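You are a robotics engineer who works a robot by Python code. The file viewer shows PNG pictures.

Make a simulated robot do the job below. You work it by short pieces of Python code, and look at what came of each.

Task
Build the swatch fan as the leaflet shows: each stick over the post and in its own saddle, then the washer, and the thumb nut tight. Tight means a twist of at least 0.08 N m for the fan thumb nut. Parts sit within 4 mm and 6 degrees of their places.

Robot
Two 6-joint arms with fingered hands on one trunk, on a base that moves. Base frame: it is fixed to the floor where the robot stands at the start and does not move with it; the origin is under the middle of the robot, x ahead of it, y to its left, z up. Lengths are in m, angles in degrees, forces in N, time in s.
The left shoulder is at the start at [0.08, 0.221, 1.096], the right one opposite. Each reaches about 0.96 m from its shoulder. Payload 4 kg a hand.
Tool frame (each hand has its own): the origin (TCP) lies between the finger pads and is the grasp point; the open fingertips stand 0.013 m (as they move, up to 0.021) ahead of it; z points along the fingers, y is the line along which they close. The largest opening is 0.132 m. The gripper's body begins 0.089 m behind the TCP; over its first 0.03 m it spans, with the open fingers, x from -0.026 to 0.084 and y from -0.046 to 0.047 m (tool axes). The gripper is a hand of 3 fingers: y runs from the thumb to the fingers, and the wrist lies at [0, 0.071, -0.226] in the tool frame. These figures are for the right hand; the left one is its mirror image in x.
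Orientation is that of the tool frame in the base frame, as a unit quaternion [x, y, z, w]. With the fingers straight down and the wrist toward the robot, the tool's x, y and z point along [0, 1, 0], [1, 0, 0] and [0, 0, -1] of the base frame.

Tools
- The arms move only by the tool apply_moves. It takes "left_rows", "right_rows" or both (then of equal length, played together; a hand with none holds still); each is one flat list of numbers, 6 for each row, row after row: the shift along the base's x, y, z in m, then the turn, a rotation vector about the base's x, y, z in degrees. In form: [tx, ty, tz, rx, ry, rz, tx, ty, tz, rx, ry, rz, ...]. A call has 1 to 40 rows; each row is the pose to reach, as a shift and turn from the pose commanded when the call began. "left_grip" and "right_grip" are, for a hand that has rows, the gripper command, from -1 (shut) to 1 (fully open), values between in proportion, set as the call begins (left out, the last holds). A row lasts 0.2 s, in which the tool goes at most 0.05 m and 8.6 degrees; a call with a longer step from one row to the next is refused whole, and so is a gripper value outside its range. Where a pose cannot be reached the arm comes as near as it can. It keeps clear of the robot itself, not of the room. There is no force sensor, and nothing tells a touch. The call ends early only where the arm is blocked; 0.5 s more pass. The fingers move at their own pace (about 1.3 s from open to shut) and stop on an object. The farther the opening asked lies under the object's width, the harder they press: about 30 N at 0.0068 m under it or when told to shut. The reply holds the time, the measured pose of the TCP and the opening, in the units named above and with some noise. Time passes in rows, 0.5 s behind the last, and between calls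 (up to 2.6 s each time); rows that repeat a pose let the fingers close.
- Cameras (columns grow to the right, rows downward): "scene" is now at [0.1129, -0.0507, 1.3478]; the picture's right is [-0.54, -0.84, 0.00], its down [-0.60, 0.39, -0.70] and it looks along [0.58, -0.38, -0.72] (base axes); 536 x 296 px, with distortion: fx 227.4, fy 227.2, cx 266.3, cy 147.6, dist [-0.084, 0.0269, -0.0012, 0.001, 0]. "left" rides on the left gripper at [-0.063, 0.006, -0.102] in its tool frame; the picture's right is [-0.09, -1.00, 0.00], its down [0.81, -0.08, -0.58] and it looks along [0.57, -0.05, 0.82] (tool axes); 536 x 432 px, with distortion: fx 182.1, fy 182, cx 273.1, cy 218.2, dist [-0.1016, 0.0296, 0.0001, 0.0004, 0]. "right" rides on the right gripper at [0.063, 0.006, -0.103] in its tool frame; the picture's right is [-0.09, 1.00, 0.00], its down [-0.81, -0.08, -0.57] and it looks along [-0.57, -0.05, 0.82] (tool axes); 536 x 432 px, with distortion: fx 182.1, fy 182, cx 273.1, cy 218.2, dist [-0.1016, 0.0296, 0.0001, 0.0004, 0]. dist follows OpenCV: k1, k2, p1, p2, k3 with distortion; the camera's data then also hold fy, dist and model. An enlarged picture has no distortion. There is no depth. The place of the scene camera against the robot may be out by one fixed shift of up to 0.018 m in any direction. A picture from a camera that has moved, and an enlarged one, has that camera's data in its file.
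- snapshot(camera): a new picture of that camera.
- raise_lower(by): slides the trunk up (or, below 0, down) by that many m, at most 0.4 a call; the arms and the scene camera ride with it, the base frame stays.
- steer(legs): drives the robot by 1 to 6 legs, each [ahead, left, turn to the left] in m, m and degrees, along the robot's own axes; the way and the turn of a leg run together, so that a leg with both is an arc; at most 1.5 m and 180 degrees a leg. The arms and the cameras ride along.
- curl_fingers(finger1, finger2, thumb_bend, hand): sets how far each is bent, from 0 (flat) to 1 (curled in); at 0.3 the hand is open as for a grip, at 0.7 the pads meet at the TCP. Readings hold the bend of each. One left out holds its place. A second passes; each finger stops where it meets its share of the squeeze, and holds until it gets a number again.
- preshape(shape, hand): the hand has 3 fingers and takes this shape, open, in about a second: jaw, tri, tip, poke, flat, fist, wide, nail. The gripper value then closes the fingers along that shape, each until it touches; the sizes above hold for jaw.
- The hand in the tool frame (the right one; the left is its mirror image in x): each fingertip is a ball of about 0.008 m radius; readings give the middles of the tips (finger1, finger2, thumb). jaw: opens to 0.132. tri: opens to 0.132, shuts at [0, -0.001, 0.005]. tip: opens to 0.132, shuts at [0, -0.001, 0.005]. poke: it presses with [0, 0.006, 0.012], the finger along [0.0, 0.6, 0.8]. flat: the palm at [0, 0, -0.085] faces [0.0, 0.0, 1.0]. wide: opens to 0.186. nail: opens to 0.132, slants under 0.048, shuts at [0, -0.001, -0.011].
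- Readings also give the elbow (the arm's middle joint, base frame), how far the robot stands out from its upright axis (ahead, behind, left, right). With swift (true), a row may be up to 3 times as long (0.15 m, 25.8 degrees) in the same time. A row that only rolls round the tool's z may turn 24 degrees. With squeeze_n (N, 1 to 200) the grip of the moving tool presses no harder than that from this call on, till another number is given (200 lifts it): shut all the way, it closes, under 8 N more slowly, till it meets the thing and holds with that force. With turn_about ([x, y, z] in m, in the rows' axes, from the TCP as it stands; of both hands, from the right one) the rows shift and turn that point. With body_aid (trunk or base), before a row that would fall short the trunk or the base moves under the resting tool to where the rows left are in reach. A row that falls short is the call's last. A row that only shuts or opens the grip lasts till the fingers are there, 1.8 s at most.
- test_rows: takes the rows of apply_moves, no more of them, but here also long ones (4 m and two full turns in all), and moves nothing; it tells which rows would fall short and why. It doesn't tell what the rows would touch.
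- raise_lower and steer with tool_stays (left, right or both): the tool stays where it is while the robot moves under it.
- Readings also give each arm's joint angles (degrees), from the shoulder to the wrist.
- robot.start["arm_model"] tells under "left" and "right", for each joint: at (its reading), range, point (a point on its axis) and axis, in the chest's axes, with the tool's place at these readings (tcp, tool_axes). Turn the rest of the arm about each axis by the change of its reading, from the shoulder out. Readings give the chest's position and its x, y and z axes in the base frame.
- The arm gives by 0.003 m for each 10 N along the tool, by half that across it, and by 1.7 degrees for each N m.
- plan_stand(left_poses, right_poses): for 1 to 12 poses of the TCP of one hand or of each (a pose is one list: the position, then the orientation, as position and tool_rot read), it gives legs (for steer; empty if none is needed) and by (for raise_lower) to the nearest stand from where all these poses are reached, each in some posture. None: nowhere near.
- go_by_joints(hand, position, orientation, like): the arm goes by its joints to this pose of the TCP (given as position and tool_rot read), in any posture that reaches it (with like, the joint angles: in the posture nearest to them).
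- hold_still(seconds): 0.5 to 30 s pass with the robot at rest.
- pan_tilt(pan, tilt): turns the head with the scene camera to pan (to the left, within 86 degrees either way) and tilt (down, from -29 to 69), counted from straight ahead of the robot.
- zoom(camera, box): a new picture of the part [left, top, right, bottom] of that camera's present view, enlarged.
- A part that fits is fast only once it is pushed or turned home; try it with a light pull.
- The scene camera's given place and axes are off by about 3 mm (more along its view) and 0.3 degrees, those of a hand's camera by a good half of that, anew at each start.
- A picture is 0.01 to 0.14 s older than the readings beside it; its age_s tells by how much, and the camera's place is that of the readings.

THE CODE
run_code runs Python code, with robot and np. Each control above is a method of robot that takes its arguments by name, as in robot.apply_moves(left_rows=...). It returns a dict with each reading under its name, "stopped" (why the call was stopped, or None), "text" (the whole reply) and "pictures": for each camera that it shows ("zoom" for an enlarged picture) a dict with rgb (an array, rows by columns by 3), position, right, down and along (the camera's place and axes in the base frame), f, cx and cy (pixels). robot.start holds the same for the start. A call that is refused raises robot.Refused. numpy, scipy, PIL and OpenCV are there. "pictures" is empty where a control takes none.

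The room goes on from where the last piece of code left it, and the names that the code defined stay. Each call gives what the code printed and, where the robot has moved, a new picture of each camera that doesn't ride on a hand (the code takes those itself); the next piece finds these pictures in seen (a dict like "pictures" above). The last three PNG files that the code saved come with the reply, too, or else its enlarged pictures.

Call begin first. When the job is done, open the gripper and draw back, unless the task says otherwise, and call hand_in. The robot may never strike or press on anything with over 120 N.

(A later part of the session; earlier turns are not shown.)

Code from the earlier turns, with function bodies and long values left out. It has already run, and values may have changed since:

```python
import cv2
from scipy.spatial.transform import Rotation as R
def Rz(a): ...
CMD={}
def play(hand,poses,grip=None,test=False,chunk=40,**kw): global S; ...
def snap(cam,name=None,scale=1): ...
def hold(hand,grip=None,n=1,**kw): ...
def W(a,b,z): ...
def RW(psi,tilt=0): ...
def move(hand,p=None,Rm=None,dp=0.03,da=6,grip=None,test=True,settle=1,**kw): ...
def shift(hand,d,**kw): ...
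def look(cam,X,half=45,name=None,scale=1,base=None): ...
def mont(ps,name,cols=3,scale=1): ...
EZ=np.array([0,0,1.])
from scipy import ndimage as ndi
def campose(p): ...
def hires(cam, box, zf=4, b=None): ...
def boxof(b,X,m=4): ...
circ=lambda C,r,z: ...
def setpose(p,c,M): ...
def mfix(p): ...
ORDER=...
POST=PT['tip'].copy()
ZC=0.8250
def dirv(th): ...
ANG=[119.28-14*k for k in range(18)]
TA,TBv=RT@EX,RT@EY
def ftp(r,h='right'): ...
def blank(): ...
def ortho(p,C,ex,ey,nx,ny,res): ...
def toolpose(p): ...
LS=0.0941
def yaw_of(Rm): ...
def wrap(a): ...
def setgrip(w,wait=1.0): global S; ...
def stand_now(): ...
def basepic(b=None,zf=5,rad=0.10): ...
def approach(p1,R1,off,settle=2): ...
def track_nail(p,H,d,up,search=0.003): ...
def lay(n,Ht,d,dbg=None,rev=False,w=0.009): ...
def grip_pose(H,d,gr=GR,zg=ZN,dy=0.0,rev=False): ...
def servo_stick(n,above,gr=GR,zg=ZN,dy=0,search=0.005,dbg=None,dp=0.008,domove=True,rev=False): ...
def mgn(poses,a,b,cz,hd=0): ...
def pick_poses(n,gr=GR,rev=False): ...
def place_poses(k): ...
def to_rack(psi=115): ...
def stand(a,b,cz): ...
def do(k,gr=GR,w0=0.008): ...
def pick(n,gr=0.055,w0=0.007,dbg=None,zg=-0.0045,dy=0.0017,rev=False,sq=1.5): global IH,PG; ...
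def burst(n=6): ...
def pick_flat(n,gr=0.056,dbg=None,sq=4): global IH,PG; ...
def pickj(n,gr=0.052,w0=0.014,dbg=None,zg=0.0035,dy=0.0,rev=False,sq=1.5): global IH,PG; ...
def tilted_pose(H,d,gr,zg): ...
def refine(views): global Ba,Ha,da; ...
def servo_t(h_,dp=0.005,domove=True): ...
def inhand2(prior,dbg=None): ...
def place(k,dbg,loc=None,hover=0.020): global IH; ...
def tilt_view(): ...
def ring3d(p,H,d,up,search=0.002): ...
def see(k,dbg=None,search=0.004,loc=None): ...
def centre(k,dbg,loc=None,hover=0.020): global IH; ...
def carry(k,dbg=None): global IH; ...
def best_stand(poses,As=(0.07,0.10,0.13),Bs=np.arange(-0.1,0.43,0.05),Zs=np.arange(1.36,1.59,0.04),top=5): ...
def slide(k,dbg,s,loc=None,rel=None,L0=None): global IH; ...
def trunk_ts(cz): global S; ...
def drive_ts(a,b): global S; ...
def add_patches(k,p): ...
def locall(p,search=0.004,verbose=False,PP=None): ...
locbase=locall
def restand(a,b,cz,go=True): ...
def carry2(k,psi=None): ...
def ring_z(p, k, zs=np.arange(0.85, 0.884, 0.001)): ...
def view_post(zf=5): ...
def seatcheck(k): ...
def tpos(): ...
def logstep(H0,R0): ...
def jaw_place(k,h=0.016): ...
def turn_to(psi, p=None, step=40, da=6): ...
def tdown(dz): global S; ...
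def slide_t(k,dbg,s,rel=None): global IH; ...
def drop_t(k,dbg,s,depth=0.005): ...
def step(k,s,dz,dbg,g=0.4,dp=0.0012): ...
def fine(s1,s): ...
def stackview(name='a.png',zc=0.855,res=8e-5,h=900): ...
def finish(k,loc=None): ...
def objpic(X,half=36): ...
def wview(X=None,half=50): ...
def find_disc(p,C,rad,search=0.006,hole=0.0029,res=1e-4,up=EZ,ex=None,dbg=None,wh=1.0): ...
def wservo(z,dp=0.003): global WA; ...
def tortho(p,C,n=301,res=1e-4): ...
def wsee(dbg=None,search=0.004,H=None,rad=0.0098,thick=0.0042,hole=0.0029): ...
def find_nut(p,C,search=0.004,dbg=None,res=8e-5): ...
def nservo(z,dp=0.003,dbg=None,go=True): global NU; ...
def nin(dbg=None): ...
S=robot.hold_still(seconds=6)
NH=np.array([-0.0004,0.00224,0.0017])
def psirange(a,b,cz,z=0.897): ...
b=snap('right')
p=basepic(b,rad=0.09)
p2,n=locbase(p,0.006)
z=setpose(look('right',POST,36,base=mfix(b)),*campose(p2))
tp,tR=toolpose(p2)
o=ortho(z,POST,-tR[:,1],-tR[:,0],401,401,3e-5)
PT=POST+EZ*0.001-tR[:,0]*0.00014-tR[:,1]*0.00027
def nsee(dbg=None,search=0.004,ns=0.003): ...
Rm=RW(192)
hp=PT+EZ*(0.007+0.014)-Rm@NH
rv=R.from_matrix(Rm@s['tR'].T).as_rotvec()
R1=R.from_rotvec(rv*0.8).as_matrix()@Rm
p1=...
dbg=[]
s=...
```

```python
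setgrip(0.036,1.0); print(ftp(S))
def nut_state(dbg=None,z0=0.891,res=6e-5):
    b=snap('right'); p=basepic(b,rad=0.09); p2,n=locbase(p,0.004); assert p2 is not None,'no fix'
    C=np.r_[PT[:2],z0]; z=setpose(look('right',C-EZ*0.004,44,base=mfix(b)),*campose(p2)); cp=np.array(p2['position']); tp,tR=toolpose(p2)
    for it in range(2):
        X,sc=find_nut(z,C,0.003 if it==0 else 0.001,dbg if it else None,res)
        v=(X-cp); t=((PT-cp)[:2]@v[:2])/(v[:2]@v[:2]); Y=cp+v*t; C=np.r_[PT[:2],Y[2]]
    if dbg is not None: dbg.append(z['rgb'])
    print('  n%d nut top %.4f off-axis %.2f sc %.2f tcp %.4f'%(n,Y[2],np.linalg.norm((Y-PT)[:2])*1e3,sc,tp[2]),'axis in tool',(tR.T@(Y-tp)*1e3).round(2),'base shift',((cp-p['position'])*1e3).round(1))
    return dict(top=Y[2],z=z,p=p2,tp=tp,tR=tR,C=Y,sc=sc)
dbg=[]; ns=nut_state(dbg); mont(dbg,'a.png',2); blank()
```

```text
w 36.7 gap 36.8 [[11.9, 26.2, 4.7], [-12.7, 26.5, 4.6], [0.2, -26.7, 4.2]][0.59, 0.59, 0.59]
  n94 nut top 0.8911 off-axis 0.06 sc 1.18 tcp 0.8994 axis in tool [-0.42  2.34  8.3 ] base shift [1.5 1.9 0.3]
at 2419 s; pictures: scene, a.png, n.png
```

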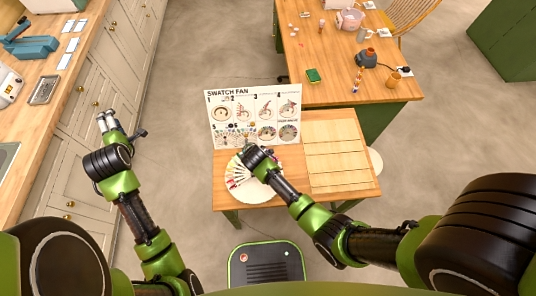

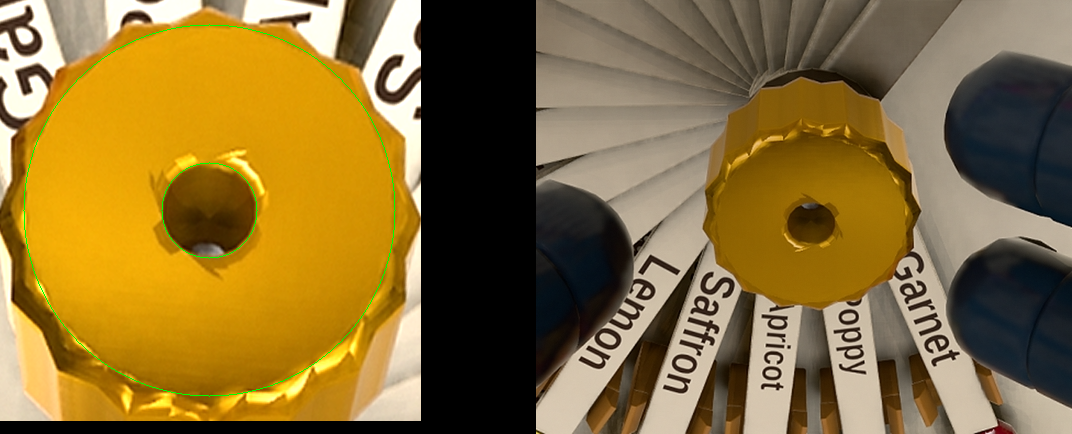

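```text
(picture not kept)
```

```python
AX=np.array([-0.0004,0.00225,0.0])
def nut_phase(ns):
    z=ns['z']; C=ns['C']-EZ*0.0008; res=6e-5; o=ortho(z,C,TA,TBv,501,501,res).astype(np.float32)
    gold=((o[...,0]-o[...,2])/(o.sum(2)+30)); blue=o[...,2]>o[...,0]*0.9
    an=np.radians(np.arange(0,360,0.5)); rr=np.linspace(0.0118,0.0127,8)/res
    xs=250+np.outer(rr,np.cos(an)); ys=250-np.outer(rr,np.sin(an))
    g=ndi.map_coordinates(gold,[ys,xs],order=1).mean(0); bl=ndi.map_coordinates(blue.astype(float),[ys,xs],order=1).max(0)>0.1
    cam=np.array(z['position'])-C; ca=np.arctan2(cam@TBv,cam@TA); far=np.cos(an-ca)<0.05
    m=(far&~ndi.binary_dilation(bl,iterations=6)).astype(float); g=g-ndi.uniform_filter1d(g*m,45,mode='wrap')/np.maximum(ndi.uniform_filter1d(m,45,mode='wrap'),1e-3)
    c=(g*m*np.exp(16j*an)).sum()/m.sum(); return np.degrees(np.angle(c))/16%22.5,abs(c)
def align(ns,ztcp,g=1.0,dp=0.002):
    e=ns['C']-ns['tp']-ns['tR']@AX; e[2]=0; move('right',CMD['right'][0]+e*g+EZ*(ztcp-ns['tp'][2]),dp=dp,settle=2)
def spin(dpsi,dz=0,cor=np.zeros(3),da=5,settle=2,**kw):
    p0,R0=CMD['right']; c=p0+R0@AX; n=int(np.ceil(abs(dpsi)/da)); ps=[]
    for t in np.linspace(0,1,n+1)[1:]:
        Rt=Rz(dpsi*t)@R0; ps.append((c+cor*t+EZ*dz*t-Rt@AX,Rt))
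    return play('right',ps+[ps[-1]]*settle,test=True,**kw)
def lat(ns): e=ns['C']-ns['tp']-ns['tR']@AX; e[2]=0; return e
def rep(ns): ph,a_=nut_phase(ns); ps_=yaw_of(ns['tR']); print('     psi %.1f nut phase %.1f (in hand %.1f) amp %.3f'%(ps_,ph,(ph-ps_)%22.5,a_),ftp(S))
rep(ns); align(ns,0.8905); dbg=[]; ns=nut_state(dbg); rep(ns)
if np.linalg.norm(lat(ns))>0.0006: align(ns,0.8905,0.7); ns=nut_state()
hold('right',-1,n=14,squeeze_n=4); ns=nut_state(dbg); rep(ns); ims=[dbg[-1]]
for i in range(3):
    spin(-30,cor=lat(ns)*0.5); ns=nut_state(dbg,ns['top']); rep(ns); ims.append(dbg[-1])
mont(ims,'a.png',2); blank()
```

```text
psi -168.1 nut phase 12.1 (in hand 0.1) amp 0.066 w 36.7 gap 36.8 [[11.9, 26.2, 4.7], [-12.7, 26.5, 4.6], [0.2, -26.7, 4.2]][0.59, 0.59, 0.59]
  n87 nut top 0.8911 off-axis 0.06 sc 1.16 tcp 0.8901 axis in tool [-1.79  2.27 -1.03] base shift [-0.4  1.  -0.2]
     psi -168.1 nut phase 12.0 (in hand 0.1) amp 0.062 w 36.7 gap 36.8 [[11.9, 26.2, 4.7], [-12.7, 26.5, 4.6], [0.2, -26.7, 4.2]][0.59, 0.59, 0.59]
  n97 nut top 0.8910 off-axis 0.06 sc 1.15 tcp 0.8905 axis in tool [ 0.06  1.43 -0.48] base shift [-0.1  1.4 -1.4]
  n87 nut top 0.8911 off-axis 0.12 sc 1.18 tcp 0.8904 axis in tool [ 0.12  1.9  -0.67] base shift [-0.2  1.5 -1.4]
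     psi -168.1 nut phase 11.8 (in hand 22.4) amp 0.058 w 19.3 gap 18.9 [[12.3, 17.6, 4.7], [-12.3, 18.3, 5.2], [-0.8, -17.3, 4.3]][0.64, 0.64, 0.65]
  n82 nut top 0.8911 off-axis 0.06 sc 1.10 tcp 0.8909 axis in tool [-0.36  2.06 -0.17] base shift [ 0.8  1.9 -0.6]
     psi -198.0 nut phase 6.2 (in hand 1.7) amp 0.045 w 19.4 gap 18.9 [[12.3, 17.6, 4.7], [-12.3, 18.3, 5.2], [-0.8, -17.3, 4.3]][0.64, 0.64, 0.65]
  n86 nut top 0.8913 off-axis 0.06 sc 1.11 tcp 0.8909 axis in tool [-0.4   1.87 -0.4 ] base shift [ 1.6  1.4 -1.3]
     psi -228.1 nut phase 20.2 (in hand 0.8) amp 0.035 w 19.4 gap 19.1 [[11.4, 16.8, 4.7], [-12.3, 18.3, 5.2], [0.1, -17.8, 4.0]][0.64, 0.64, 0.65]
  n73 nut top 0.8918 off-axis 0.06 sc 1.25 tcp 0.8912 axis in tool [-0.05  1.82 -0.62] base shift [1.4 2.1 0.8]
     psi -258.2 nut phase 13.8 (in hand 2.0) amp 0.033 w 18.6 gap 19.1 [[11.4, 16.8, 4.7], [-12.3, 18.3, 5.2], [0.1, -17.8, 4.0]][0.64, 0.64, 0.65]
at 2431 s; pictures: scene, a.png, n.png
```

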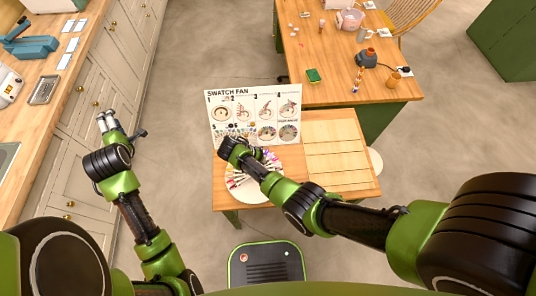

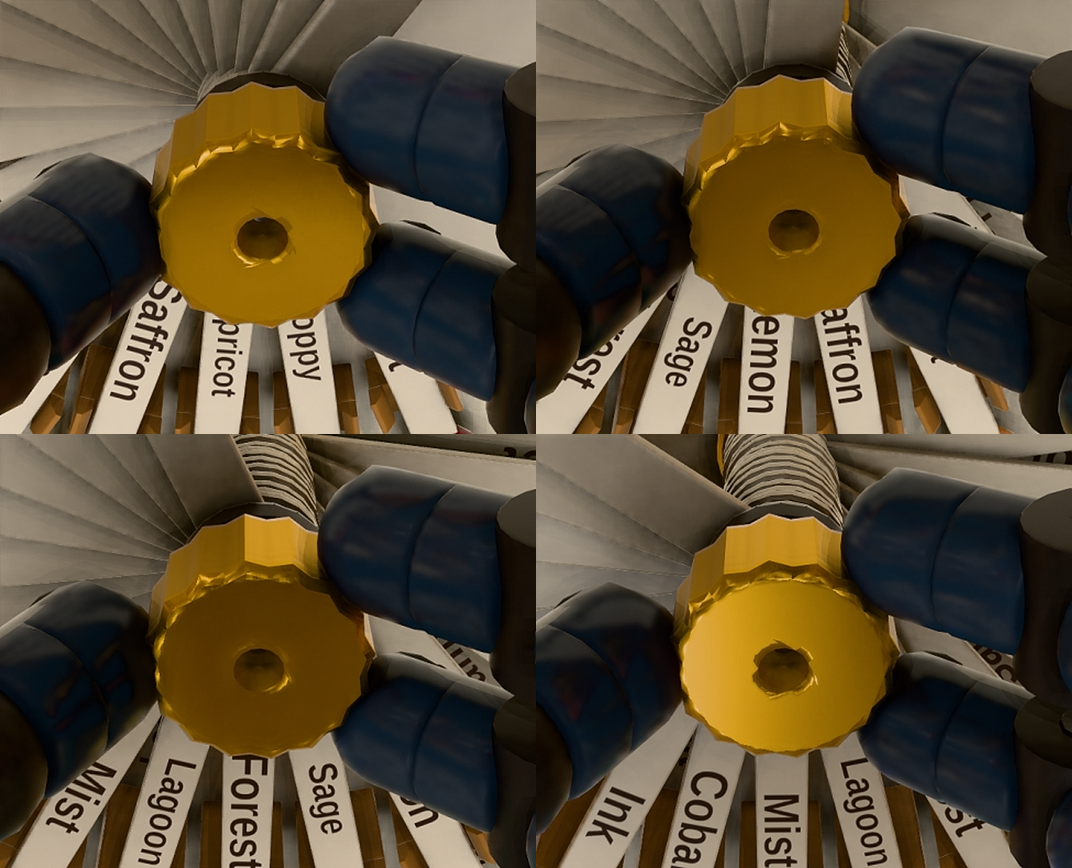

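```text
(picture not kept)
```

```python
dbg=[]; ims=[]
for i in range(7):
    zt=0.8895-0.00015*i
    spin(-32,dz=np.clip(zt-ns['tp'][2],-0.002,0.0005)*0.8,cor=lat(ns)*0.5); ns=nut_state(dbg,ns['top']); rep(ns); ims.append(dbg[-1])
    if np.linalg.norm(lat(ns))>0.002: break
mont([ims[0],ims[len(ims)//2],ims[-2],ims[-1]],'a.png',2); blank()
```

```text
n40 nut top 0.8920 off-axis 0.06 sc 1.27 tcp 0.8904 axis in tool [-0.19  1.95 -1.63] base shift [ 2.2  0.9 -0.5]
     psi 69.9 nut phase 4.5 (in hand 2.1) amp 0.039 w 18.7 gap 17.7 [[11.4, 16.8, 4.7], [-12.3, 18.3, 5.2], [0.5, -16.4, 3.8]][0.65, 0.64, 0.65]
  n29 nut top 0.8921 off-axis 0.42 sc 1.30 tcp 0.8897 axis in tool [ 0.3   1.98 -2.41] base shift [-0.2 -0.6  0.3]
     psi 38.2 nut phase 18.0 (in hand 2.3) amp 0.043 w 19.5 gap 17.7 [[11.4, 16.8, 4.7], [-12.3, 18.3, 5.2], [0.5, -16.4, 3.8]][0.64, 0.64, 0.65]
  n40 nut top 0.8915 off-axis 0.06 sc 1.17 tcp 0.8897 axis in tool [-0.21  1.97 -1.84] base shift [2.5 1.3 0.5]
     psi 6.3 nut phase 9.1 (in hand 2.8) amp 0.056 w 19.9 gap 17.6 [[11.4, 16.8, 4.7], [-11.7, 18.2, 3.7], [0.5, -16.4, 3.8]][0.65, 0.64, 0.65]
  n50 nut top 0.8914 off-axis 0.18 sc 1.14 tcp 0.8895 axis in tool [-0.08  2.05 -1.96] base shift [ 0.4 -0.7 -0.9]
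     psi -25.9 nut phase 21.7 (in hand 2.5) amp 0.058 w 19.9 gap 17.6 [[11.4, 16.8, 4.7], [-11.7, 18.2, 3.7], [0.5, -16.4, 3.8]][0.65, 0.64, 0.65]
  n62 nut top 0.8912 off-axis 0.12 sc 1.26 tcp 0.8885 axis in tool [ 0.36  2.14 -2.77] base shift [ 1.5  0.1 -0.4]
     psi -58.0 nut phase 12.0 (in hand 2.5) amp 0.055 w 20.0 gap 18.2 [[12.7, 17.9, 4.8], [-11.7, 18.2, 3.7], [0.5, -16.4, 3.8]][0.64, 0.64, 0.65]
  n80 nut top 0.8910 off-axis 0.00 sc 1.29 tcp 0.8886 axis in tool [ 0.12  1.84 -2.48] base shift [ 0.6  1.1 -1.2]
     psi -89.8 nut phase 3.4 (in hand 3.3) amp 0.057 w 19.0 gap 16.9 [[11.5, 16.6, 4.5], [-12.1, 17.1, 5.2], [0.5, -16.4, 3.8]][0.64, 0.64, 0.65]
  n103 nut top 0.8906 off-axis 0.18 sc 1.29 tcp 0.8884 axis in tool [-0.02  1.88 -2.23] base shift [-0.2  1.8 -1.2]
     psi -121.8 nut phase 16.7 (in hand 3.5) amp 0.061 w 19.0 gap 16.9 [[11.5, 16.6, 4.5], [-12.1, 17.1, 5.2], [0.5, -16.4, 3.8]][0.65, 0.64, 0.65]
at 2444 s; pictures: scene, a.png, n.png
```

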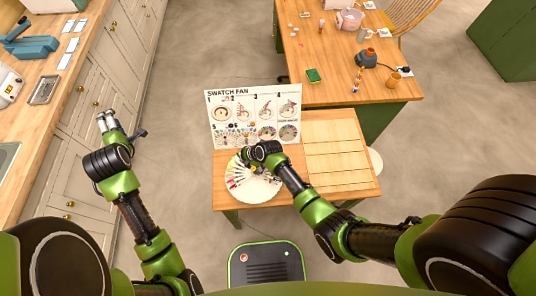

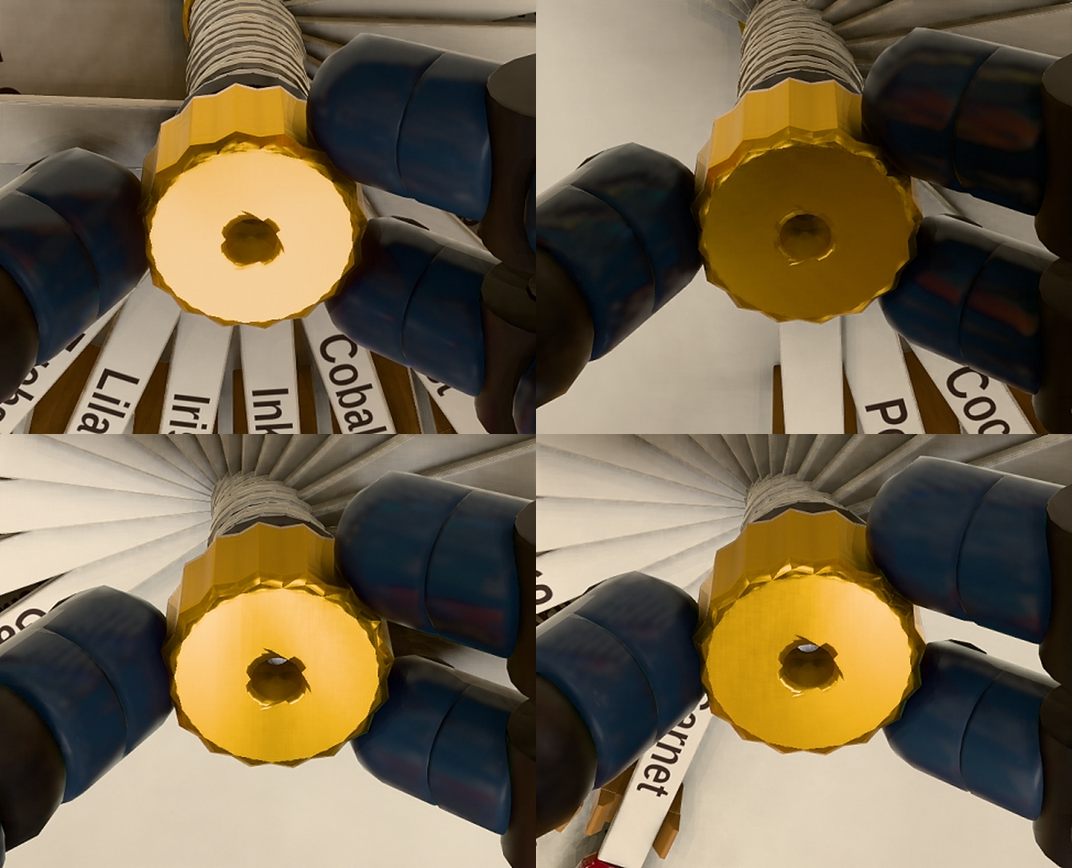

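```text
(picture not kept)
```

```python
def psi_now(): 
    y=yaw_of(CMD['right'][1]); return y
def back(total):
    global ns
    setgrip(0.036,0.6); shift('right',[0,0,0.003],dp=0.003); spin(total,da=7)
    ns=nut_state(None,ns['top']); rep(ns); return ns
def regrip(sq,z=0.8893):
    global ns
    align(ns,z); ns=nut_state(None,ns['top'])
    if np.linalg.norm(lat(ns))>0.0007: align(ns,z,0.7); ns=nut_state(None,ns['top'])
    hold('right',-1,n=12,squeeze_n=sq); ns=nut_state(None,ns['top']); rep(ns)
def inph(ns): return (nut_phase(ns)[0]-yaw_of(ns['tR']))%22.5
def byaw(ns): return wrap(yaw_of(R.from_quat(S['right_tool_rot']).as_matrix())-yaw_of(ns['tR']))
def stroke(n,dpsi=-31.4,z=0.889,ims=None):
    global ns
    done=0; ph=inph(ns); y0=byaw(ns)
    for i in range(n):
        spin(dpsi,dz=np.clip(z-ns['tp'][2],-0.001,0.001)*0.5,cor=lat(ns)*0.5); done+=dpsi
        d2=[]; ns=nut_state_q(d2,ns['top']); p2=inph(ns); sl=(p2-ph+8)%22.5-8; ph=p2
        print('  turned %.0f top %.4f tcp %.4f lat %.1f slip %.1f base yaw %.2f w %.1f'%(done,ns['top'],ns['tp'][2],np.linalg.norm(lat(ns))*1e3,sl,byaw(ns)-y0,S['right_gripper_width']*1e3))
        if ims is not None: ims.append(d2[-1])
        if abs(sl)>4 or np.linalg.norm(lat(ns))>0.002 or abs(byaw(ns)-y0)>1.2: break
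    return done
import io,contextlib
def nut_state_q(*a):
    with contextlib.redirect_stdout(io.StringIO()): return nut_state(*a)
back(314); regrip(4); ims=[]; done=stroke(10,ims=ims)
mont([ims[0],ims[-1]],'a.png',2); blank()
```

```text
TEST right hand would fall short: row 26, 27, 28, 29, 30, 31, 32, 33, 34, 35, 36, 37, 38, 39, 40 (row 26: joint 6 at its end (1 is at the shoulder); short by 0.001 m and 156.0 degrees; another posture of the arm reaches the last pose; with body_aid the robot looks for a place from which the rows are in reach)
right fingertips at the last pose, as now bent (base frame): [[0.562, -0.159, 0.887], [0.579, -0.142, 0.887], [0.609, -0.187, 0.888]]
Traceback (most recent call last):
  File "code228", line 27, in <module>
    back(314); regrip(4); ims=[]; done=stroke(10,ims=ims)
    ~~~~^^^^^
  File "code228", line 5, in back
    setgrip(0.036,0.6); shift('right',[0,0,0.003],dp=0.003); spin(total,da=7)
                                                             ~~~~^^^^^^^^^^^^
  File "code226", line 17, in spin
    return play('right',ps+[ps[-1]]*settle,test=True,**kw)
  File "code11", line 11, in play
    print('TEST',t['text']); raise RuntimeError('not reachable')
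                             ^^^^^^^^^^^^^^^^^^^^^^^^^^^^^^^^^^^
RuntimeError: not reachable
at 2447 s; pictures: scene
```

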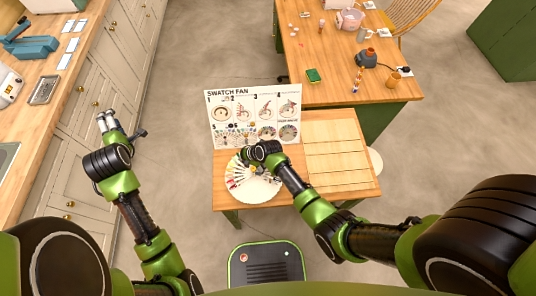

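```python
def spin(dpsi,dz=0,cor=np.zeros(3),da=5,settle=2,**kw):
    p0,R0=CMD['right']; c=p0+R0@AX; n=int(np.ceil(abs(dpsi)/da)); ps=[]
    for t in np.linspace(0,1,n+1)[1:]:
        Rt=Rz(dpsi*t)@R0; ps.append((c+cor*t+EZ*dz*t-Rt@AX,Rt))
    return play('right',ps+[ps[-1]]*settle,test=True,chunk=int(160/da),**kw)
print(ftp(S),S['right_position']); spin(314,da=7); ns=nut_state(None,ns['top']); rep(ns)
regrip(4); ims=[]; done=stroke(10,ims=ims)
mont([ims[0],ims[-1]],'a.png',2); blank()
```

```text
w 35.4 gap 36.5 [[12.2, 26.4, 5.1], [-12.8, 25.5, 4.9], [0.0, -26.9, 4.4]][0.59, 0.59, 0.59] [0.5891, -0.1657, 0.891]
  n99 nut top 0.8904 off-axis 0.06 sc 1.16 tcp 0.8904 axis in tool [-0.44  2.18  0.02] base shift [-0.   0.8  0.7]
     psi -168.1 nut phase 17.1 (in hand 5.2) amp 0.062 w 35.4 gap 36.5 [[12.2, 26.4, 5.1], [-12.8, 25.5, 4.9], [0.0, -26.9, 4.4]][0.59, 0.59, 0.59]
  n98 nut top 0.8903 off-axis 0.06 sc 1.17 tcp 0.8901 axis in tool [-0.2   1.97 -0.21] base shift [0.1 0.7 0.9]
  n86 nut top 0.8903 off-axis 0.12 sc 1.18 tcp 0.8898 axis in tool [-0.21  1.91 -0.44] base shift [-0.8  0.7 -1.8]
     psi -168.1 nut phase 16.8 (in hand 4.8) amp 0.051 w 17.8 gap 19.0 [[12.1, 17.3, 4.2], [-12.0, 16.9, 6.2], [0.1, -18.2, 3.8]][0.64, 0.64, 0.65]
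  turned -31 top 0.8906 tcp 0.8899 lat 0.9 slip 4.5 base yaw 0.11 w 17.5
at 2464 s; pictures: scene, a.png, n.png
```

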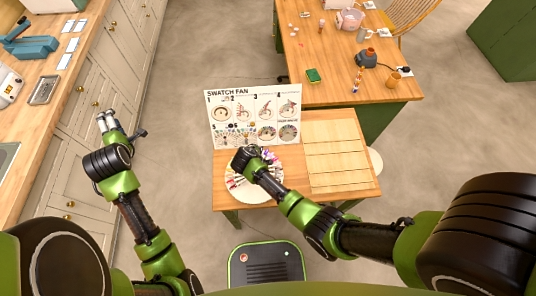

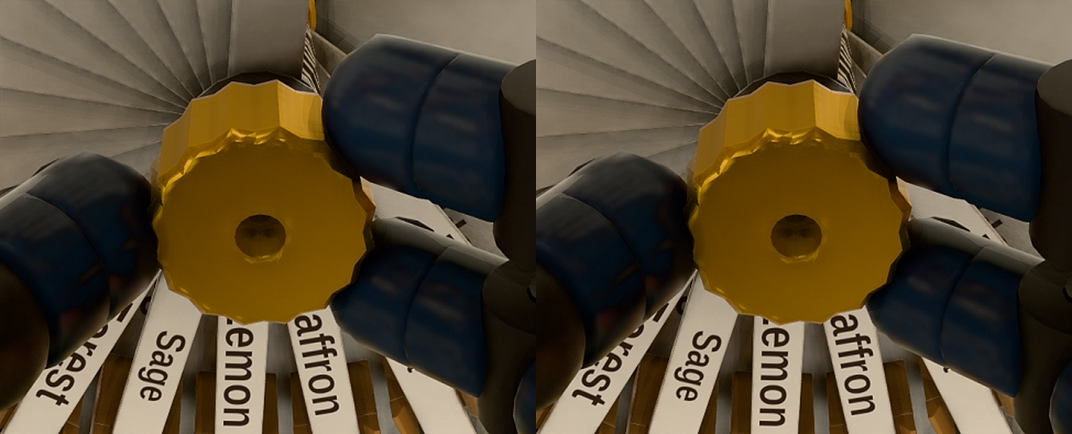

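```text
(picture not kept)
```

```python
def stroke(n,dpsi=-34,z=0.889,ims=None,lim=6.5):
    global ns,TURN
    done=0; ph=inph(ns); y0=byaw(ns); TURN['stop']=False
    for i in range(n):
        spin(dpsi,dz=np.clip(z-ns['tp'][2],-0.001,0.001)*0.5,cor=lat(ns)*0.5); done+=dpsi; TURN['psi']+=dpsi
        d2=[]; ns=nut_state_q(d2,ns['top']); p2=inph(ns); sl=(p2-ph+6)%22.5-6; ph=p2; TURN['total']+=dpsi
        print('  psi %.0f top %.4f tcp %.4f lat %.1f slip %.1f base yaw %.2f w %.1f'%(TURN['psi'],ns['top'],ns['tp'][2],np.linalg.norm(lat(ns))*1e3,sl,byaw(ns)-y0,S['right_gripper_width']*1e3))
        if ims is not None: ims.append(d2[-1])
        if abs(sl)>lim or np.linalg.norm(lat(ns))>0.002 or abs(byaw(ns)-y0)>1.2: TURN['stop']=True; break
    return done
TURN=dict(psi=192-31.4,total=-345.4,stop=False)
ims=[]; stroke(8,ims=ims)
if not TURN['stop']:
    back(192-TURN['psi']); TURN['psi']=192; regrip(4); stroke(9,ims=ims)
print(TURN)
mont([ims[0],ims[-1]],'a.png',2); blank()
```

```text
psi 127 top 0.8906 tcp 0.8899 lat 0.3 slip -0.7 base yaw 0.10 w 16.7
  psi 93 top 0.8911 tcp 0.8895 lat 0.6 slip 1.2 base yaw 0.02 w 16.7
  psi 59 top 0.8912 tcp 0.8892 lat 0.8 slip 1.2 base yaw 0.05 w 16.7
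  psi 25 top 0.8910 tcp 0.8894 lat 0.5 slip 0.2 base yaw -0.08 w 16.7
  psi -9 top 0.8910 tcp 0.8893 lat 0.3 slip 0.2 base yaw -0.02 w 16.7
  psi -43 top 0.8904 tcp 0.8885 lat 0.7 slip 0.2 base yaw 0.15 w 16.7
  psi -77 top 0.8905 tcp 0.8881 lat 1.0 slip 0.8 base yaw 0.10 w 16.9
  psi -111 top 0.8901 tcp 0.8886 lat 0.6 slip 0.7 base yaw 0.01 w 17.1
  n87 nut top 0.8896 off-axis 0.12 sc 1.17 tcp 0.8911 axis in tool [-0.22  1.46  1.53] base shift [ 0.7  1.8 -0.7]
     psi -168.0 nut phase 15.0 (in hand 3.0) amp 0.063 w 34.6 gap 36.5 [[12.6, 25.9, 5.2], [-12.8, 26.1, 6.0], [0.0, -26.8, 5.0]][0.59, 0.59, 0.6]
  n100 nut top 0.8897 off-axis 0.18 sc 1.14 tcp 0.8901 axis in tool [-0.18  2.38  0.45] base shift [ 1.   1.5 -1.3]
  n100 nut top 0.8896 off-axis 0.12 sc 1.18 tcp 0.8900 axis in tool [-0.33  2.02  0.41] base shift [ 1.   1.3 -1.3]
     psi -168.1 nut phase 14.5 (in hand 2.6) amp 0.048 w 19.1 gap 19.7 [[11.5, 17.8, 5.2], [-12.7, 18.2, 5.0], [0.2, -18.0, 3.6]][0.64, 0.64, 0.64]
  psi 158 top 0.8897 tcp 0.8896 lat 0.2 slip 3.1 base yaw 0.13 w 19.1
  psi 124 top 0.8899 tcp 0.8893 lat 0.4 slip 0.8 base yaw 0.15 w 19.2
  psi 90 top 0.8903 tcp 0.8891 lat 0.7 slip 0.8 base yaw 0.01 w 19.2
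  psi 56 top 0.8904 tcp 0.8886 lat 1.1 slip 0.2 base yaw 0.05 w 19.3
  psi 22 top 0.8903 tcp 0.8891 lat 1.0 slip 0.7 base yaw 0.17 w 20.1
  psi -12 top 0.8903 tcp 0.8890 lat 0.5 slip 0.1 base yaw 0.07 w 20.5
  psi -46 top 0.8899 tcp 0.8889 lat 0.5 slip 0.3 base yaw 0.18 w 18.0
  psi -80 top 0.8898 tcp 0.8890 lat 0.9 slip 0.8 base yaw 0.24 w 18.0
  psi -114 top 0.8892 tcp 0.8891 lat 0.7 slip 0.8 base yaw 0.21 w 18.0
{'psi': -114, 'total': -923.4, 'stop': False}
at 2514 s; pictures: scene, a.png, n.png
```

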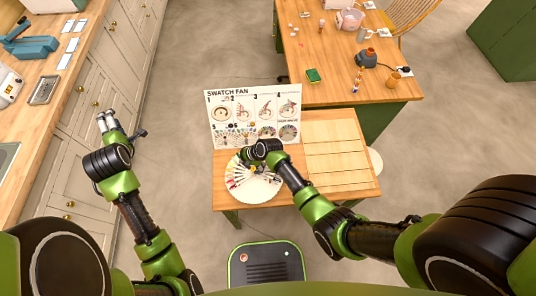

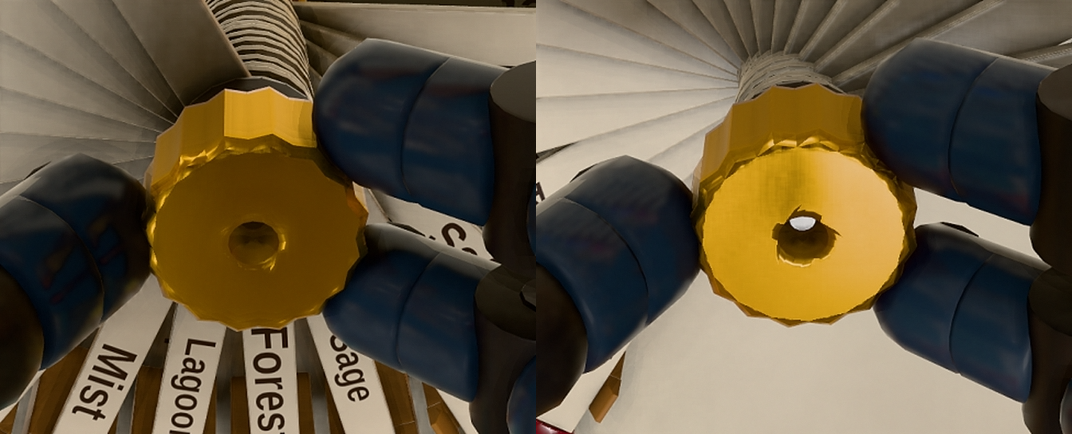

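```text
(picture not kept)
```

```python
ims=[]
for j in range(3):
    back(192-TURN['psi']); TURN['psi']=192; regrip(4); stroke(9,ims=ims)
    if TURN['stop']: break
print(TURN)
mont([ims[-2] if len(ims)>1 else ims[0],ims[-1]],'a.png',2); blank()
```

```text
n94 nut top 0.8889 off-axis 0.12 sc 1.16 tcp 0.8916 axis in tool [-0.22  2.37  2.64] base shift [-0.2  1.4 -1.2]
     psi -168.1 nut phase 8.7 (in hand 19.2) amp 0.064 w 35.9 gap 36.6 [[11.9, 25.9, 4.9], [-11.7, 25.1, 6.4], [0.1, -27.4, 4.0]][0.59, 0.59, 0.59]
  n97 nut top 0.8890 off-axis 0.18 sc 1.14 tcp 0.8898 axis in tool [-0.38  2.28  0.84] base shift [0.6 2.1 0.1]
  n97 nut top 0.8890 off-axis 0.18 sc 1.19 tcp 0.8898 axis in tool [-0.38  2.33  0.81] base shift [0.6 2.  0.2]
     psi -168.1 nut phase 8.5 (in hand 19.0) amp 0.059 w 19.2 gap 19.1 [[12.1, 18.2, 5.2], [-11.7, 18.6, 4.7], [0.2, -17.0, 4.2]][0.64, 0.64, 0.65]
  psi 158 top 0.8892 tcp 0.8894 lat 0.2 slip 2.6 base yaw 0.10 w 18.9
  psi 124 top 0.8893 tcp 0.8894 lat 0.5 slip -0.0 base yaw 0.15 w 18.9
  psi 90 top 0.8896 tcp 0.8894 lat 0.1 slip 1.5 base yaw 0.30 w 18.9
  psi 56 top 0.8899 tcp 0.8896 lat 0.4 slip -0.9 base yaw 0.23 w 19.6
  psi 22 top 0.8897 tcp 0.8886 lat 0.3 slip 0.5 base yaw -0.00 w 19.6
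  psi -12 top 0.8895 tcp 0.8891 lat 0.2 slip 0.4 base yaw 0.08 w 19.5
  psi -46 top 0.8893 tcp 0.8889 lat 0.7 slip 0.4 base yaw 0.22 w 19.5
  psi -80 top 0.8891 tcp 0.8887 lat 0.2 slip 0.4 base yaw 0.21 w 19.4
  psi -114 top 0.8888 tcp 0.8884 lat 0.6 slip 0.6 base yaw 0.07 w 19.4
  n95 nut top 0.8881 off-axis 0.12 sc 1.14 tcp 0.8917 axis in tool [0.3  2.31 3.54] base shift [ 0.4  1.5 -0.6]
     psi -167.8 nut phase 0.7 (in hand 11.0) amp 0.057 w 35.7 gap 35.8 [[12.0, 25.2, 5.3], [-11.9, 25.8, 6.0], [0.3, -26.6, 3.3]][0.59, 0.59, 0.59]
  n89 nut top 0.8882 off-axis 0.18 sc 1.13 tcp 0.8886 axis in tool [-1.02  1.79  0.4 ] base shift [ 0.   1.5 -0.9]
  n87 nut top 0.8883 off-axis 0.12 sc 1.15 tcp 0.8890 axis in tool [-0.19  1.84  0.7 ] base shift [-1.2  0.9 -0.8]
  n97 nut top 0.8882 off-axis 0.12 sc 1.18 tcp 0.8890 axis in tool [-0.2   1.65  0.79] base shift [-1.3  0.9 -0.7]
     psi -167.8 nut phase 1.2 (in hand 11.6) amp 0.047 w 17.2 gap 18.9 [[11.7, 18.3, 5.5], [-12.1, 17.2, 6.3], [-0.5, -17.5, 4.4]][0.64, 0.64, 0.65]
  psi 158 top 0.8883 tcp 0.8894 lat 0.2 slip 1.9 base yaw -0.17 w 18.0
  psi 124 top 0.8884 tcp 0.8892 lat 0.7 slip 1.2 base yaw -0.06 w 19.8
  psi 90 top 0.8889 tcp 0.8894 lat 1.0 slip 0.3 base yaw -0.09 w 19.7
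  psi 56 top 0.8892 tcp 0.8899 lat 1.3 slip 1.4 base yaw -0.05 w 18.7
  psi 22 top 0.8891 tcp 0.8896 lat 1.0 slip 0.7 base yaw -0.11 w 18.9
  psi -12 top 0.8892 tcp 0.8891 lat 0.7 slip 0.1 base yaw -0.04 w 18.0
  psi -46 top 0.8885 tcp 0.8887 lat 0.1 slip 14.1 base yaw 0.14 w 19.0
{'psi': -46, 'total': -1467.4, 'stop': True}
at 2581 s; pictures: scene, a.png, n.png
```

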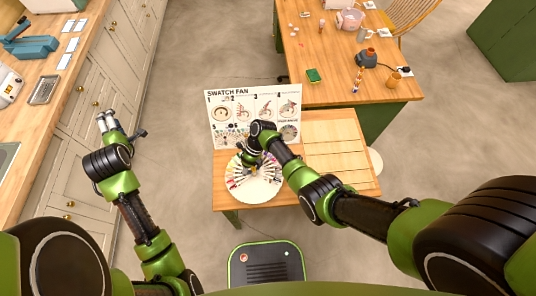

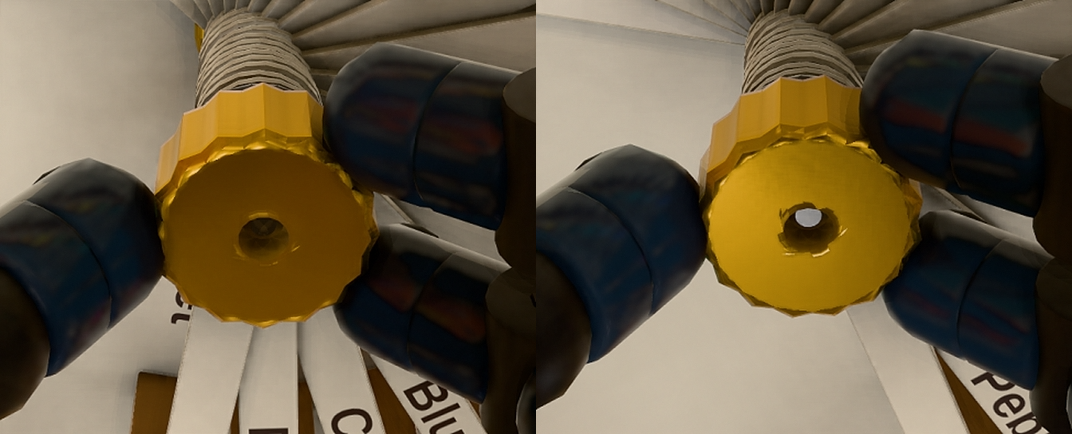

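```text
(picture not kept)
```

```python
back(192-TURN['psi']); TURN['psi']=192
def tighten(F,n=4,dpsi=-10):
    global ns
    ph0=nut_phase(ns)[0]; y0=byaw(ns); regrip(F,z=0.8888); ph=nut_phase(ns)[0]; tot=(ph-ph0+11.25)%22.5-11.25
    for i in range(n):
        spin(dpsi,cor=lat(ns)*0.4,da=2.5); TURN['psi']+=dpsi; ns=nut_state_q(None,ns['top']); p2=nut_phase(ns)[0]; d_=(p2-ph+16)%22.5-16; tot+=d_; ph=p2
        print('  F %d hand %d nut %.1f (step %.1f) top %.4f lat %.1f base yaw %.2f'%(F,dpsi*(i+1),tot,d_,ns['top'],np.linalg.norm(lat(ns))*1e3,byaw(ns)-y0),ftp(S))
        if abs(byaw(ns)-y0)>1.5: break
    back(192-TURN['psi']); TURN['psi']=192; print('  phase before %.1f after %.1f, base yaw %.2f'%(ph0,nut_phase(ns)[0],byaw(ns)-y0))
tighten(8); mont([ns['z']],'a.png',1); blank()
```

```text
n97 nut top 0.8878 off-axis 0.12 sc 1.16 tcp 0.8929 axis in tool [-0.17  1.13  5.09] base shift [-0.7  1.  -0.4]
     psi -167.9 nut phase 8.3 (in hand 18.7) amp 0.058 w 36.3 gap 36.8 [[12.4, 26.2, 4.5], [-12.7, 25.6, 4.7], [-0.3, -27.2, 3.5]][0.59, 0.59, 0.59]
  n99 nut top 0.8878 off-axis 0.18 sc 1.13 tcp 0.8877 axis in tool [-0.82  2.7  -0.05] base shift [0.1 0.9 0. ]
  n99 nut top 0.8878 off-axis 0.18 sc 1.17 tcp 0.8875 axis in tool [-0.93  2.33 -0.3 ] base shift [0.1 0.8 0.1]
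     psi -167.9 nut phase 8.1 (in hand 18.6) amp 0.059 w 18.1 gap 17.8 [[11.7, 17.4, 4.8], [-12.5, 17.8, 4.7], [-0.1, -16.5, 4.0]][0.64, 0.64, 0.65]
  F 8 hand -10 nut -1.7 (step -1.5) top 0.8880 lat 0.4 base yaw -0.02 w 18.2 gap 17.7 [[11.7, 17.4, 4.8], [-12.5, 17.8, 4.7], [-0.5, -16.4, 3.8]][0.65, 0.64, 0.65]
  F 8 hand -20 nut -7.0 (step -5.3) top 0.8880 lat 0.3 base yaw 0.01 w 18.2 gap 17.7 [[11.7, 17.4, 4.8], [-12.5, 17.8, 4.7], [-0.5, -16.4, 3.8]][0.65, 0.64, 0.65]
  F 8 hand -30 nut -11.9 (step -4.9) top 0.8879 lat 0.4 base yaw -0.12 w 18.3 gap 18.1 [[11.7, 17.4, 4.8], [-12.5, 17.8, 4.7], [-0.1, -16.8, 4.0]][0.65, 0.64, 0.65]
  F 8 hand -40 nut -18.7 (step -6.8) top 0.8878 lat 0.4 base yaw -0.20 w 18.5 gap 18.1 [[11.7, 17.4, 4.8], [-12.5, 17.8, 4.7], [-0.1, -16.8, 4.0]][0.65, 0.64, 0.65]
  n98 nut top 0.8879 off-axis 0.12 sc 1.19 tcp 0.8913 axis in tool [-1.28  2.18  3.39] base shift [ 0.9  1.  -0.7]
     psi -167.9 nut phase 12.3 (in hand 0.2) amp 0.065 w 35.3 gap 36.0 [[12.0, 25.5, 6.1], [-11.3, 25.6, 6.2], [0.3, -26.7, 4.1]][0.59, 0.59, 0.59]
  phase before 8.3 after 12.3, base yaw 0.03
at 2606 s; pictures: scene, a.png, n.png
```

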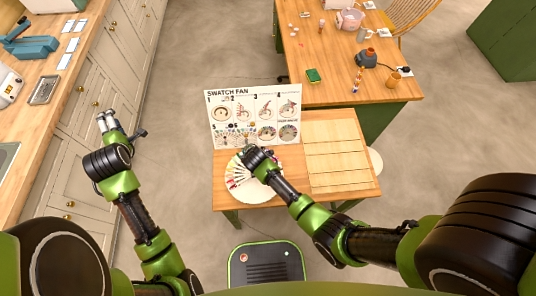

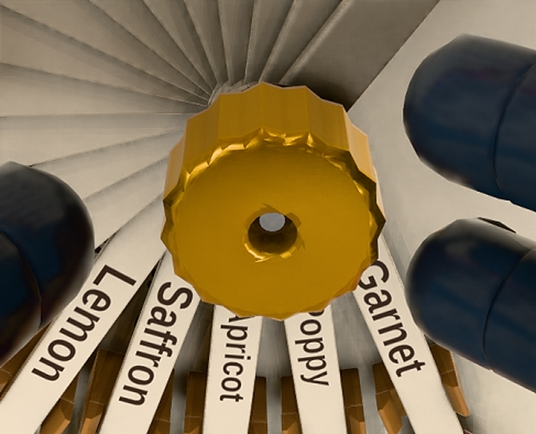

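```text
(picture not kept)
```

```python
tighten(12,n=8); mont([ns['z']],'a.png',1); blank()
```

```text
n97 nut top 0.8878 off-axis 0.12 sc 1.13 tcp 0.8890 axis in tool [0.87 2.67 1.21] base shift [-0.3  1.5 -1.7]
  n97 nut top 0.8878 off-axis 0.12 sc 1.16 tcp 0.8882 axis in tool [-0.58  2.15  0.42] base shift [-0.7  1.2 -0. ]
  n95 nut top 0.8877 off-axis 0.18 sc 1.18 tcp 0.8881 axis in tool [-0.44  2.1   0.37] base shift [-0.6  1.3 -0.1]
     psi -168.0 nut phase 11.9 (in hand 22.4) amp 0.063 w 16.1 gap 16.8 [[12.3, 17.4, 4.7], [-11.9, 17.1, 5.9], [0.1, -15.9, 3.8]][0.65, 0.64, 0.65]
  F 12 hand -10 nut -0.1 (step 0.2) top 0.8879 lat 0.4 base yaw -0.24 w 16.1 gap 16.1 [[12.4, 15.8, 4.5], [-11.9, 17.1, 5.9], [0.1, -15.9, 3.8]][0.65, 0.64, 0.65]
  F 12 hand -20 nut -0.4 (step -0.2) top 0.8880 lat 1.1 base yaw -0.02 w 15.5 gap 15.8 [[12.0, 15.4, 5.4], [-11.9, 17.1, 5.9], [0.1, -15.9, 3.8]][0.66, 0.64, 0.65]
  F 12 hand -30 nut -0.1 (step 0.2) top 0.8881 lat 2.3 base yaw -0.06 w 15.4 gap 14.6 [[12.0, 13.0, 4.5], [-12.0, 16.9, 6.2], [0.1, -15.9, 3.8]][0.67, 0.64, 0.65]
  F 12 hand -40 nut -0.4 (step -0.3) top 0.8879 lat 3.7 base yaw -0.19 w 15.6 gap 14.9 [[11.7, 11.9, 3.4], [-12.5, 18.7, 4.9], [0.1, -15.9, 3.8]][0.68, 0.63, 0.65]
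  F 12 hand -50 nut -0.2 (step 0.2) top 0.8882 lat 1.5 base yaw -0.20 w 16.7 gap 15.4 [[11.8, 14.4, 4.3], [-11.9, 17.2, 6.0], [0.1, -15.9, 3.8]][0.67, 0.64, 0.65]
  F 12 hand -60 nut -0.9 (step -0.7) top 0.8884 lat 1.5 base yaw -0.26 w 16.6 gap 15.4 [[11.8, 14.4, 4.3], [-11.9, 17.2, 6.0], [0.1, -15.9, 3.8]][0.67, 0.64, 0.65]
  F 12 hand -70 nut -1.4 (step -0.5) top 0.8882 lat 1.1 base yaw -0.16 w 16.6 gap 17.3 [[11.6, 17.7, 4.7], [-12.3, 15.3, 5.4], [0.0, -17.1, 4.1]][0.65, 0.65, 0.65]
  F 12 hand -80 nut -0.2 (step 1.2) top 0.8882 lat 0.7 base yaw -0.26 w 15.0 gap 16.2 [[11.9, 15.7, 4.7], [-12.3, 15.2, 6.2], [0.0, -17.1, 4.1]][0.65, 0.65, 0.65]
  n95 nut top 0.8879 off-axis 0.12 sc 1.15 tcp 0.8913 axis in tool [1.41 5.19 3.39] base shift [ 0.4  1.5 -0.8]
     psi -167.8 nut phase 11.9 (in hand 22.2) amp 0.059 w 37.4 gap 37.9 [[11.8, 25.6, 5.7], [-12.0, 25.8, 4.8], [0.2, -28.5, 3.9]][0.59, 0.59, 0.58]
  phase before 12.3 after 11.9, base yaw -0.18
at 2628 s; pictures: scene, a.png, n.png
```

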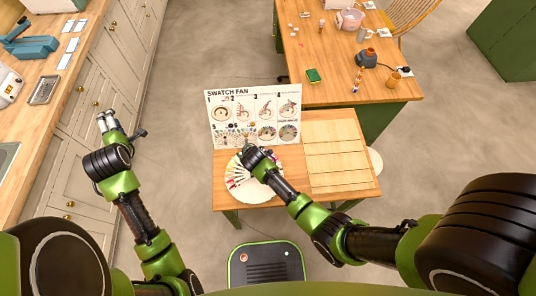

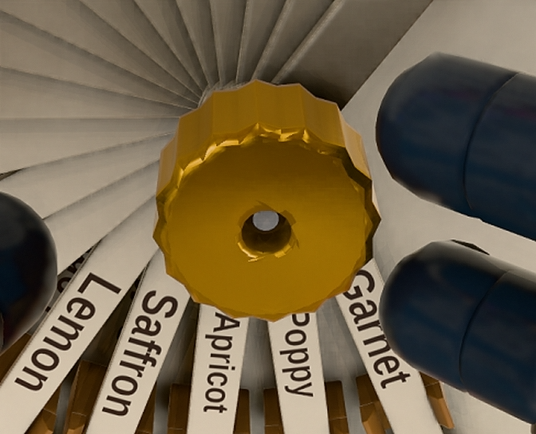

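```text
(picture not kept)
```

```python
def lagrun(n=6,dpsi=-4):
    global ns
    out=[]
    for i in range(n):
        spin(dpsi,da=2); TURN['psi']+=dpsi; ns=nut_state_q(None,ns['top'])
        yc=yaw_of(CMD['right'][1]); out.append((wrap(yaw_of(R.from_quat(S['right_tool_rot']).as_matrix())-yc),wrap(yaw_of(ns['tR'])-yc),nut_phase(ns)[0],np.linalg.norm(lat(ns))*1e3))
        if out[-1][3]>2.5: break
    return np.array(out)
align(ns,0.8885); ns=nut_state(None,ns['top']); align(ns,0.8885,0.7); ns=nut_state(None,ns['top'])
A0=lagrun(); print('open\n',A0.round(2)); spin(192-TURN['psi']); TURN['psi']=192; ns=nut_state(None,ns['top'])
regrip(16,z=0.8885); A1=lagrun(); print('16 N\n',A1.round(2),ftp(S)); n_=len(A1)
print('lag deg',(A1[:,:2]-A0[:n_,:2]).round(2).tolist(),'-> N m',((A1[:,:2]-A0[:n_,:2]).mean(1)/1.7).round(2))
setgrip(0.04,0.8); ns=nut_state(None,ns['top']); rep(ns); blank()
```

```text
n96 nut top 0.8880 off-axis 0.12 sc 1.12 tcp 0.8881 axis in tool [-0.51  1.31  0.08] base shift [ 0.6  0.8 -0.3]
  n98 nut top 0.8879 off-axis 0.12 sc 1.12 tcp 0.8886 axis in tool [-0.19  2.2   0.73] base shift [ 0.7  1.3 -1.6]
open
 [[ 0.02  0.14 12.04  0.84]
 [-0.15  0.1  12.05  1.28]
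 [-0.1   0.13 12.07  0.74]
 [-0.01  0.21 12.21  0.95]
 [ 0.02  0.22 12.19  1.19]
 [-0.03  0.21 12.01  0.83]]
  n97 nut top 0.8879 off-axis 0.12 sc 1.11 tcp 0.8886 axis in tool [0.55 1.54 0.7 ] base shift [ 0.5  1.8 -0.9]
  n98 nut top 0.8879 off-axis 0.12 sc 1.14 tcp 0.8879 axis in tool [-1.11  1.9   0.03] base shift [-0.9  0.7 -1.3]
  n97 nut top 0.8879 off-axis 0.06 sc 1.15 tcp 0.8893 axis in tool [-0.61  2.9   1.44] base shift [-0.6  1.1  0.3]
  n101 nut top 0.8880 off-axis 0.18 sc 1.15 tcp 0.8889 axis in tool [-0.48  2.61  0.91] base shift [ 0.5  1.4 -0.4]
     psi -167.9 nut phase 12.0 (in hand 22.4) amp 0.059 w 19.1 gap 15.8 [[12.1, 16.9, 4.5], [-12.1, 17.1, 4.6], [-0.7, -15.1, 2.8]][0.65, 0.64, 0.65]
16 N
 [[ 0.09  0.34 11.87  0.34]
 [ 0.26  0.5  11.8   0.28]
 [ 0.64  0.74 12.16  0.61]
 [ 0.35  0.51 12.44  0.17]
 [ 0.18  0.42 11.95  0.96]
 [ 0.33  0.53 11.98  1.49]] w 18.0 gap 16.3 [[11.9, 14.9, 5.2], [-12.5, 17.7, 4.4], [-0.4, -16.3, 3.7]][0.66, 0.64, 0.65]
lag deg [[0.07, 0.2], [0.41, 0.41], [0.73, 0.61], [0.35, 0.3], [0.16, 0.19], [0.36, 0.32]] -> N m [0.08 0.24 0.4  0.19 0.1  0.2 ]
  n93 nut top 0.8882 off-axis 0.00 sc 1.06 tcp 0.8896 axis in tool [0.43 2.86 1.48] base shift [ 1.1  0.6 -0.4]
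     psi -191.7 nut phase 11.9 (in hand 1.0) amp 0.054 w 38.8 gap 40.2 [[11.9, 28.0, 5.3], [-12.1, 27.8, 4.6], [-0.1, -28.6, 4.6]][0.58, 0.58, 0.58]
at 2650 s; pictures: scene, n.png
```

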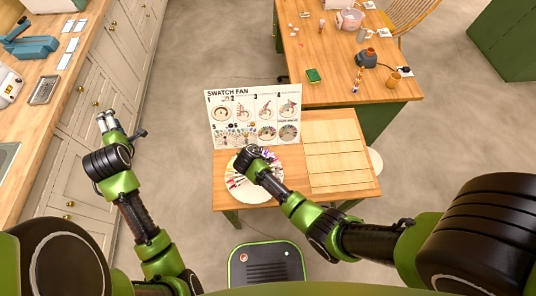

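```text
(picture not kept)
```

```python
shift('right',[0,0,0.03],dp=0.008); setgrip(0.132,1.0)
Rm=RW(100); move('right',np.r_[POST[:2],0.93],RW(130)); tp=np.r_[POST[:2],0.94]-Rm[:,0]*0.03
print(mgn([(tp,Rm)],*stand_now()[:2],S['chest position'][2])); move('right',tp,Rm,settle=3)
b=snap('right'); p=mfix(hires('right',boxof(b,circ(POST,0.14,0.85)),5,b)); p,n=locbase(p,0.005); print(n)
for k in range(18):
    d=dirv(ANG[k]); H=np.r_[POST[:2],ZC+0.0025*(k+1)]; Bn,sc2,o2=track_nail(p,H,d,EZ); print(ORDER[k],((Bn-H-d*LS)@np.c_[np.cross(d,EZ),d]*1e3).round(1),round(sc2,2),end=' | ')
mont([ortho(p,np.r_[POST[:2],0.85]+TA*0.025,-TBv,TA,1100,900,2.7e-4)],'a.png',1); blank()
```

```text
16.44646625612023
111
Garnet [-0.9 -0.1] 1.35 | Poppy [-0.  -0.3] 1.4 | Apricot [ 0.1 -0.3] 1.34 | Saffron [ 0.2 -0.4] 1.36 | Lemon [-0.3 -0.5] 1.32 | Sage [ 0.4 -0.2] 1.22 | Forest [-0.7 -0.3] 1.31 | Lagoon [ 0.3 -0.1] 1.29 | Mist [-0.1 -0.3] 1.17 | Cobalt [ 0.1 -0.6] 1.32 | Ink [-0.2 -0.6] 1.29 | Iris [-0.4 -0.6] 1.29 | Lilac [-0.7 -0.6] 1.22 | Fuchsia [ 0.6 -0.4] 1.33 | Blush [-0.7 -0.6] 1.21 | Cocoa [-0.9 -0.4] 1.29 | Pebble [ 0.7 -0.4] 1.2 | Jet [-0.7 -0.6] 1.31 |
at 2658 s; pictures: scene, a.png, n.png
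```

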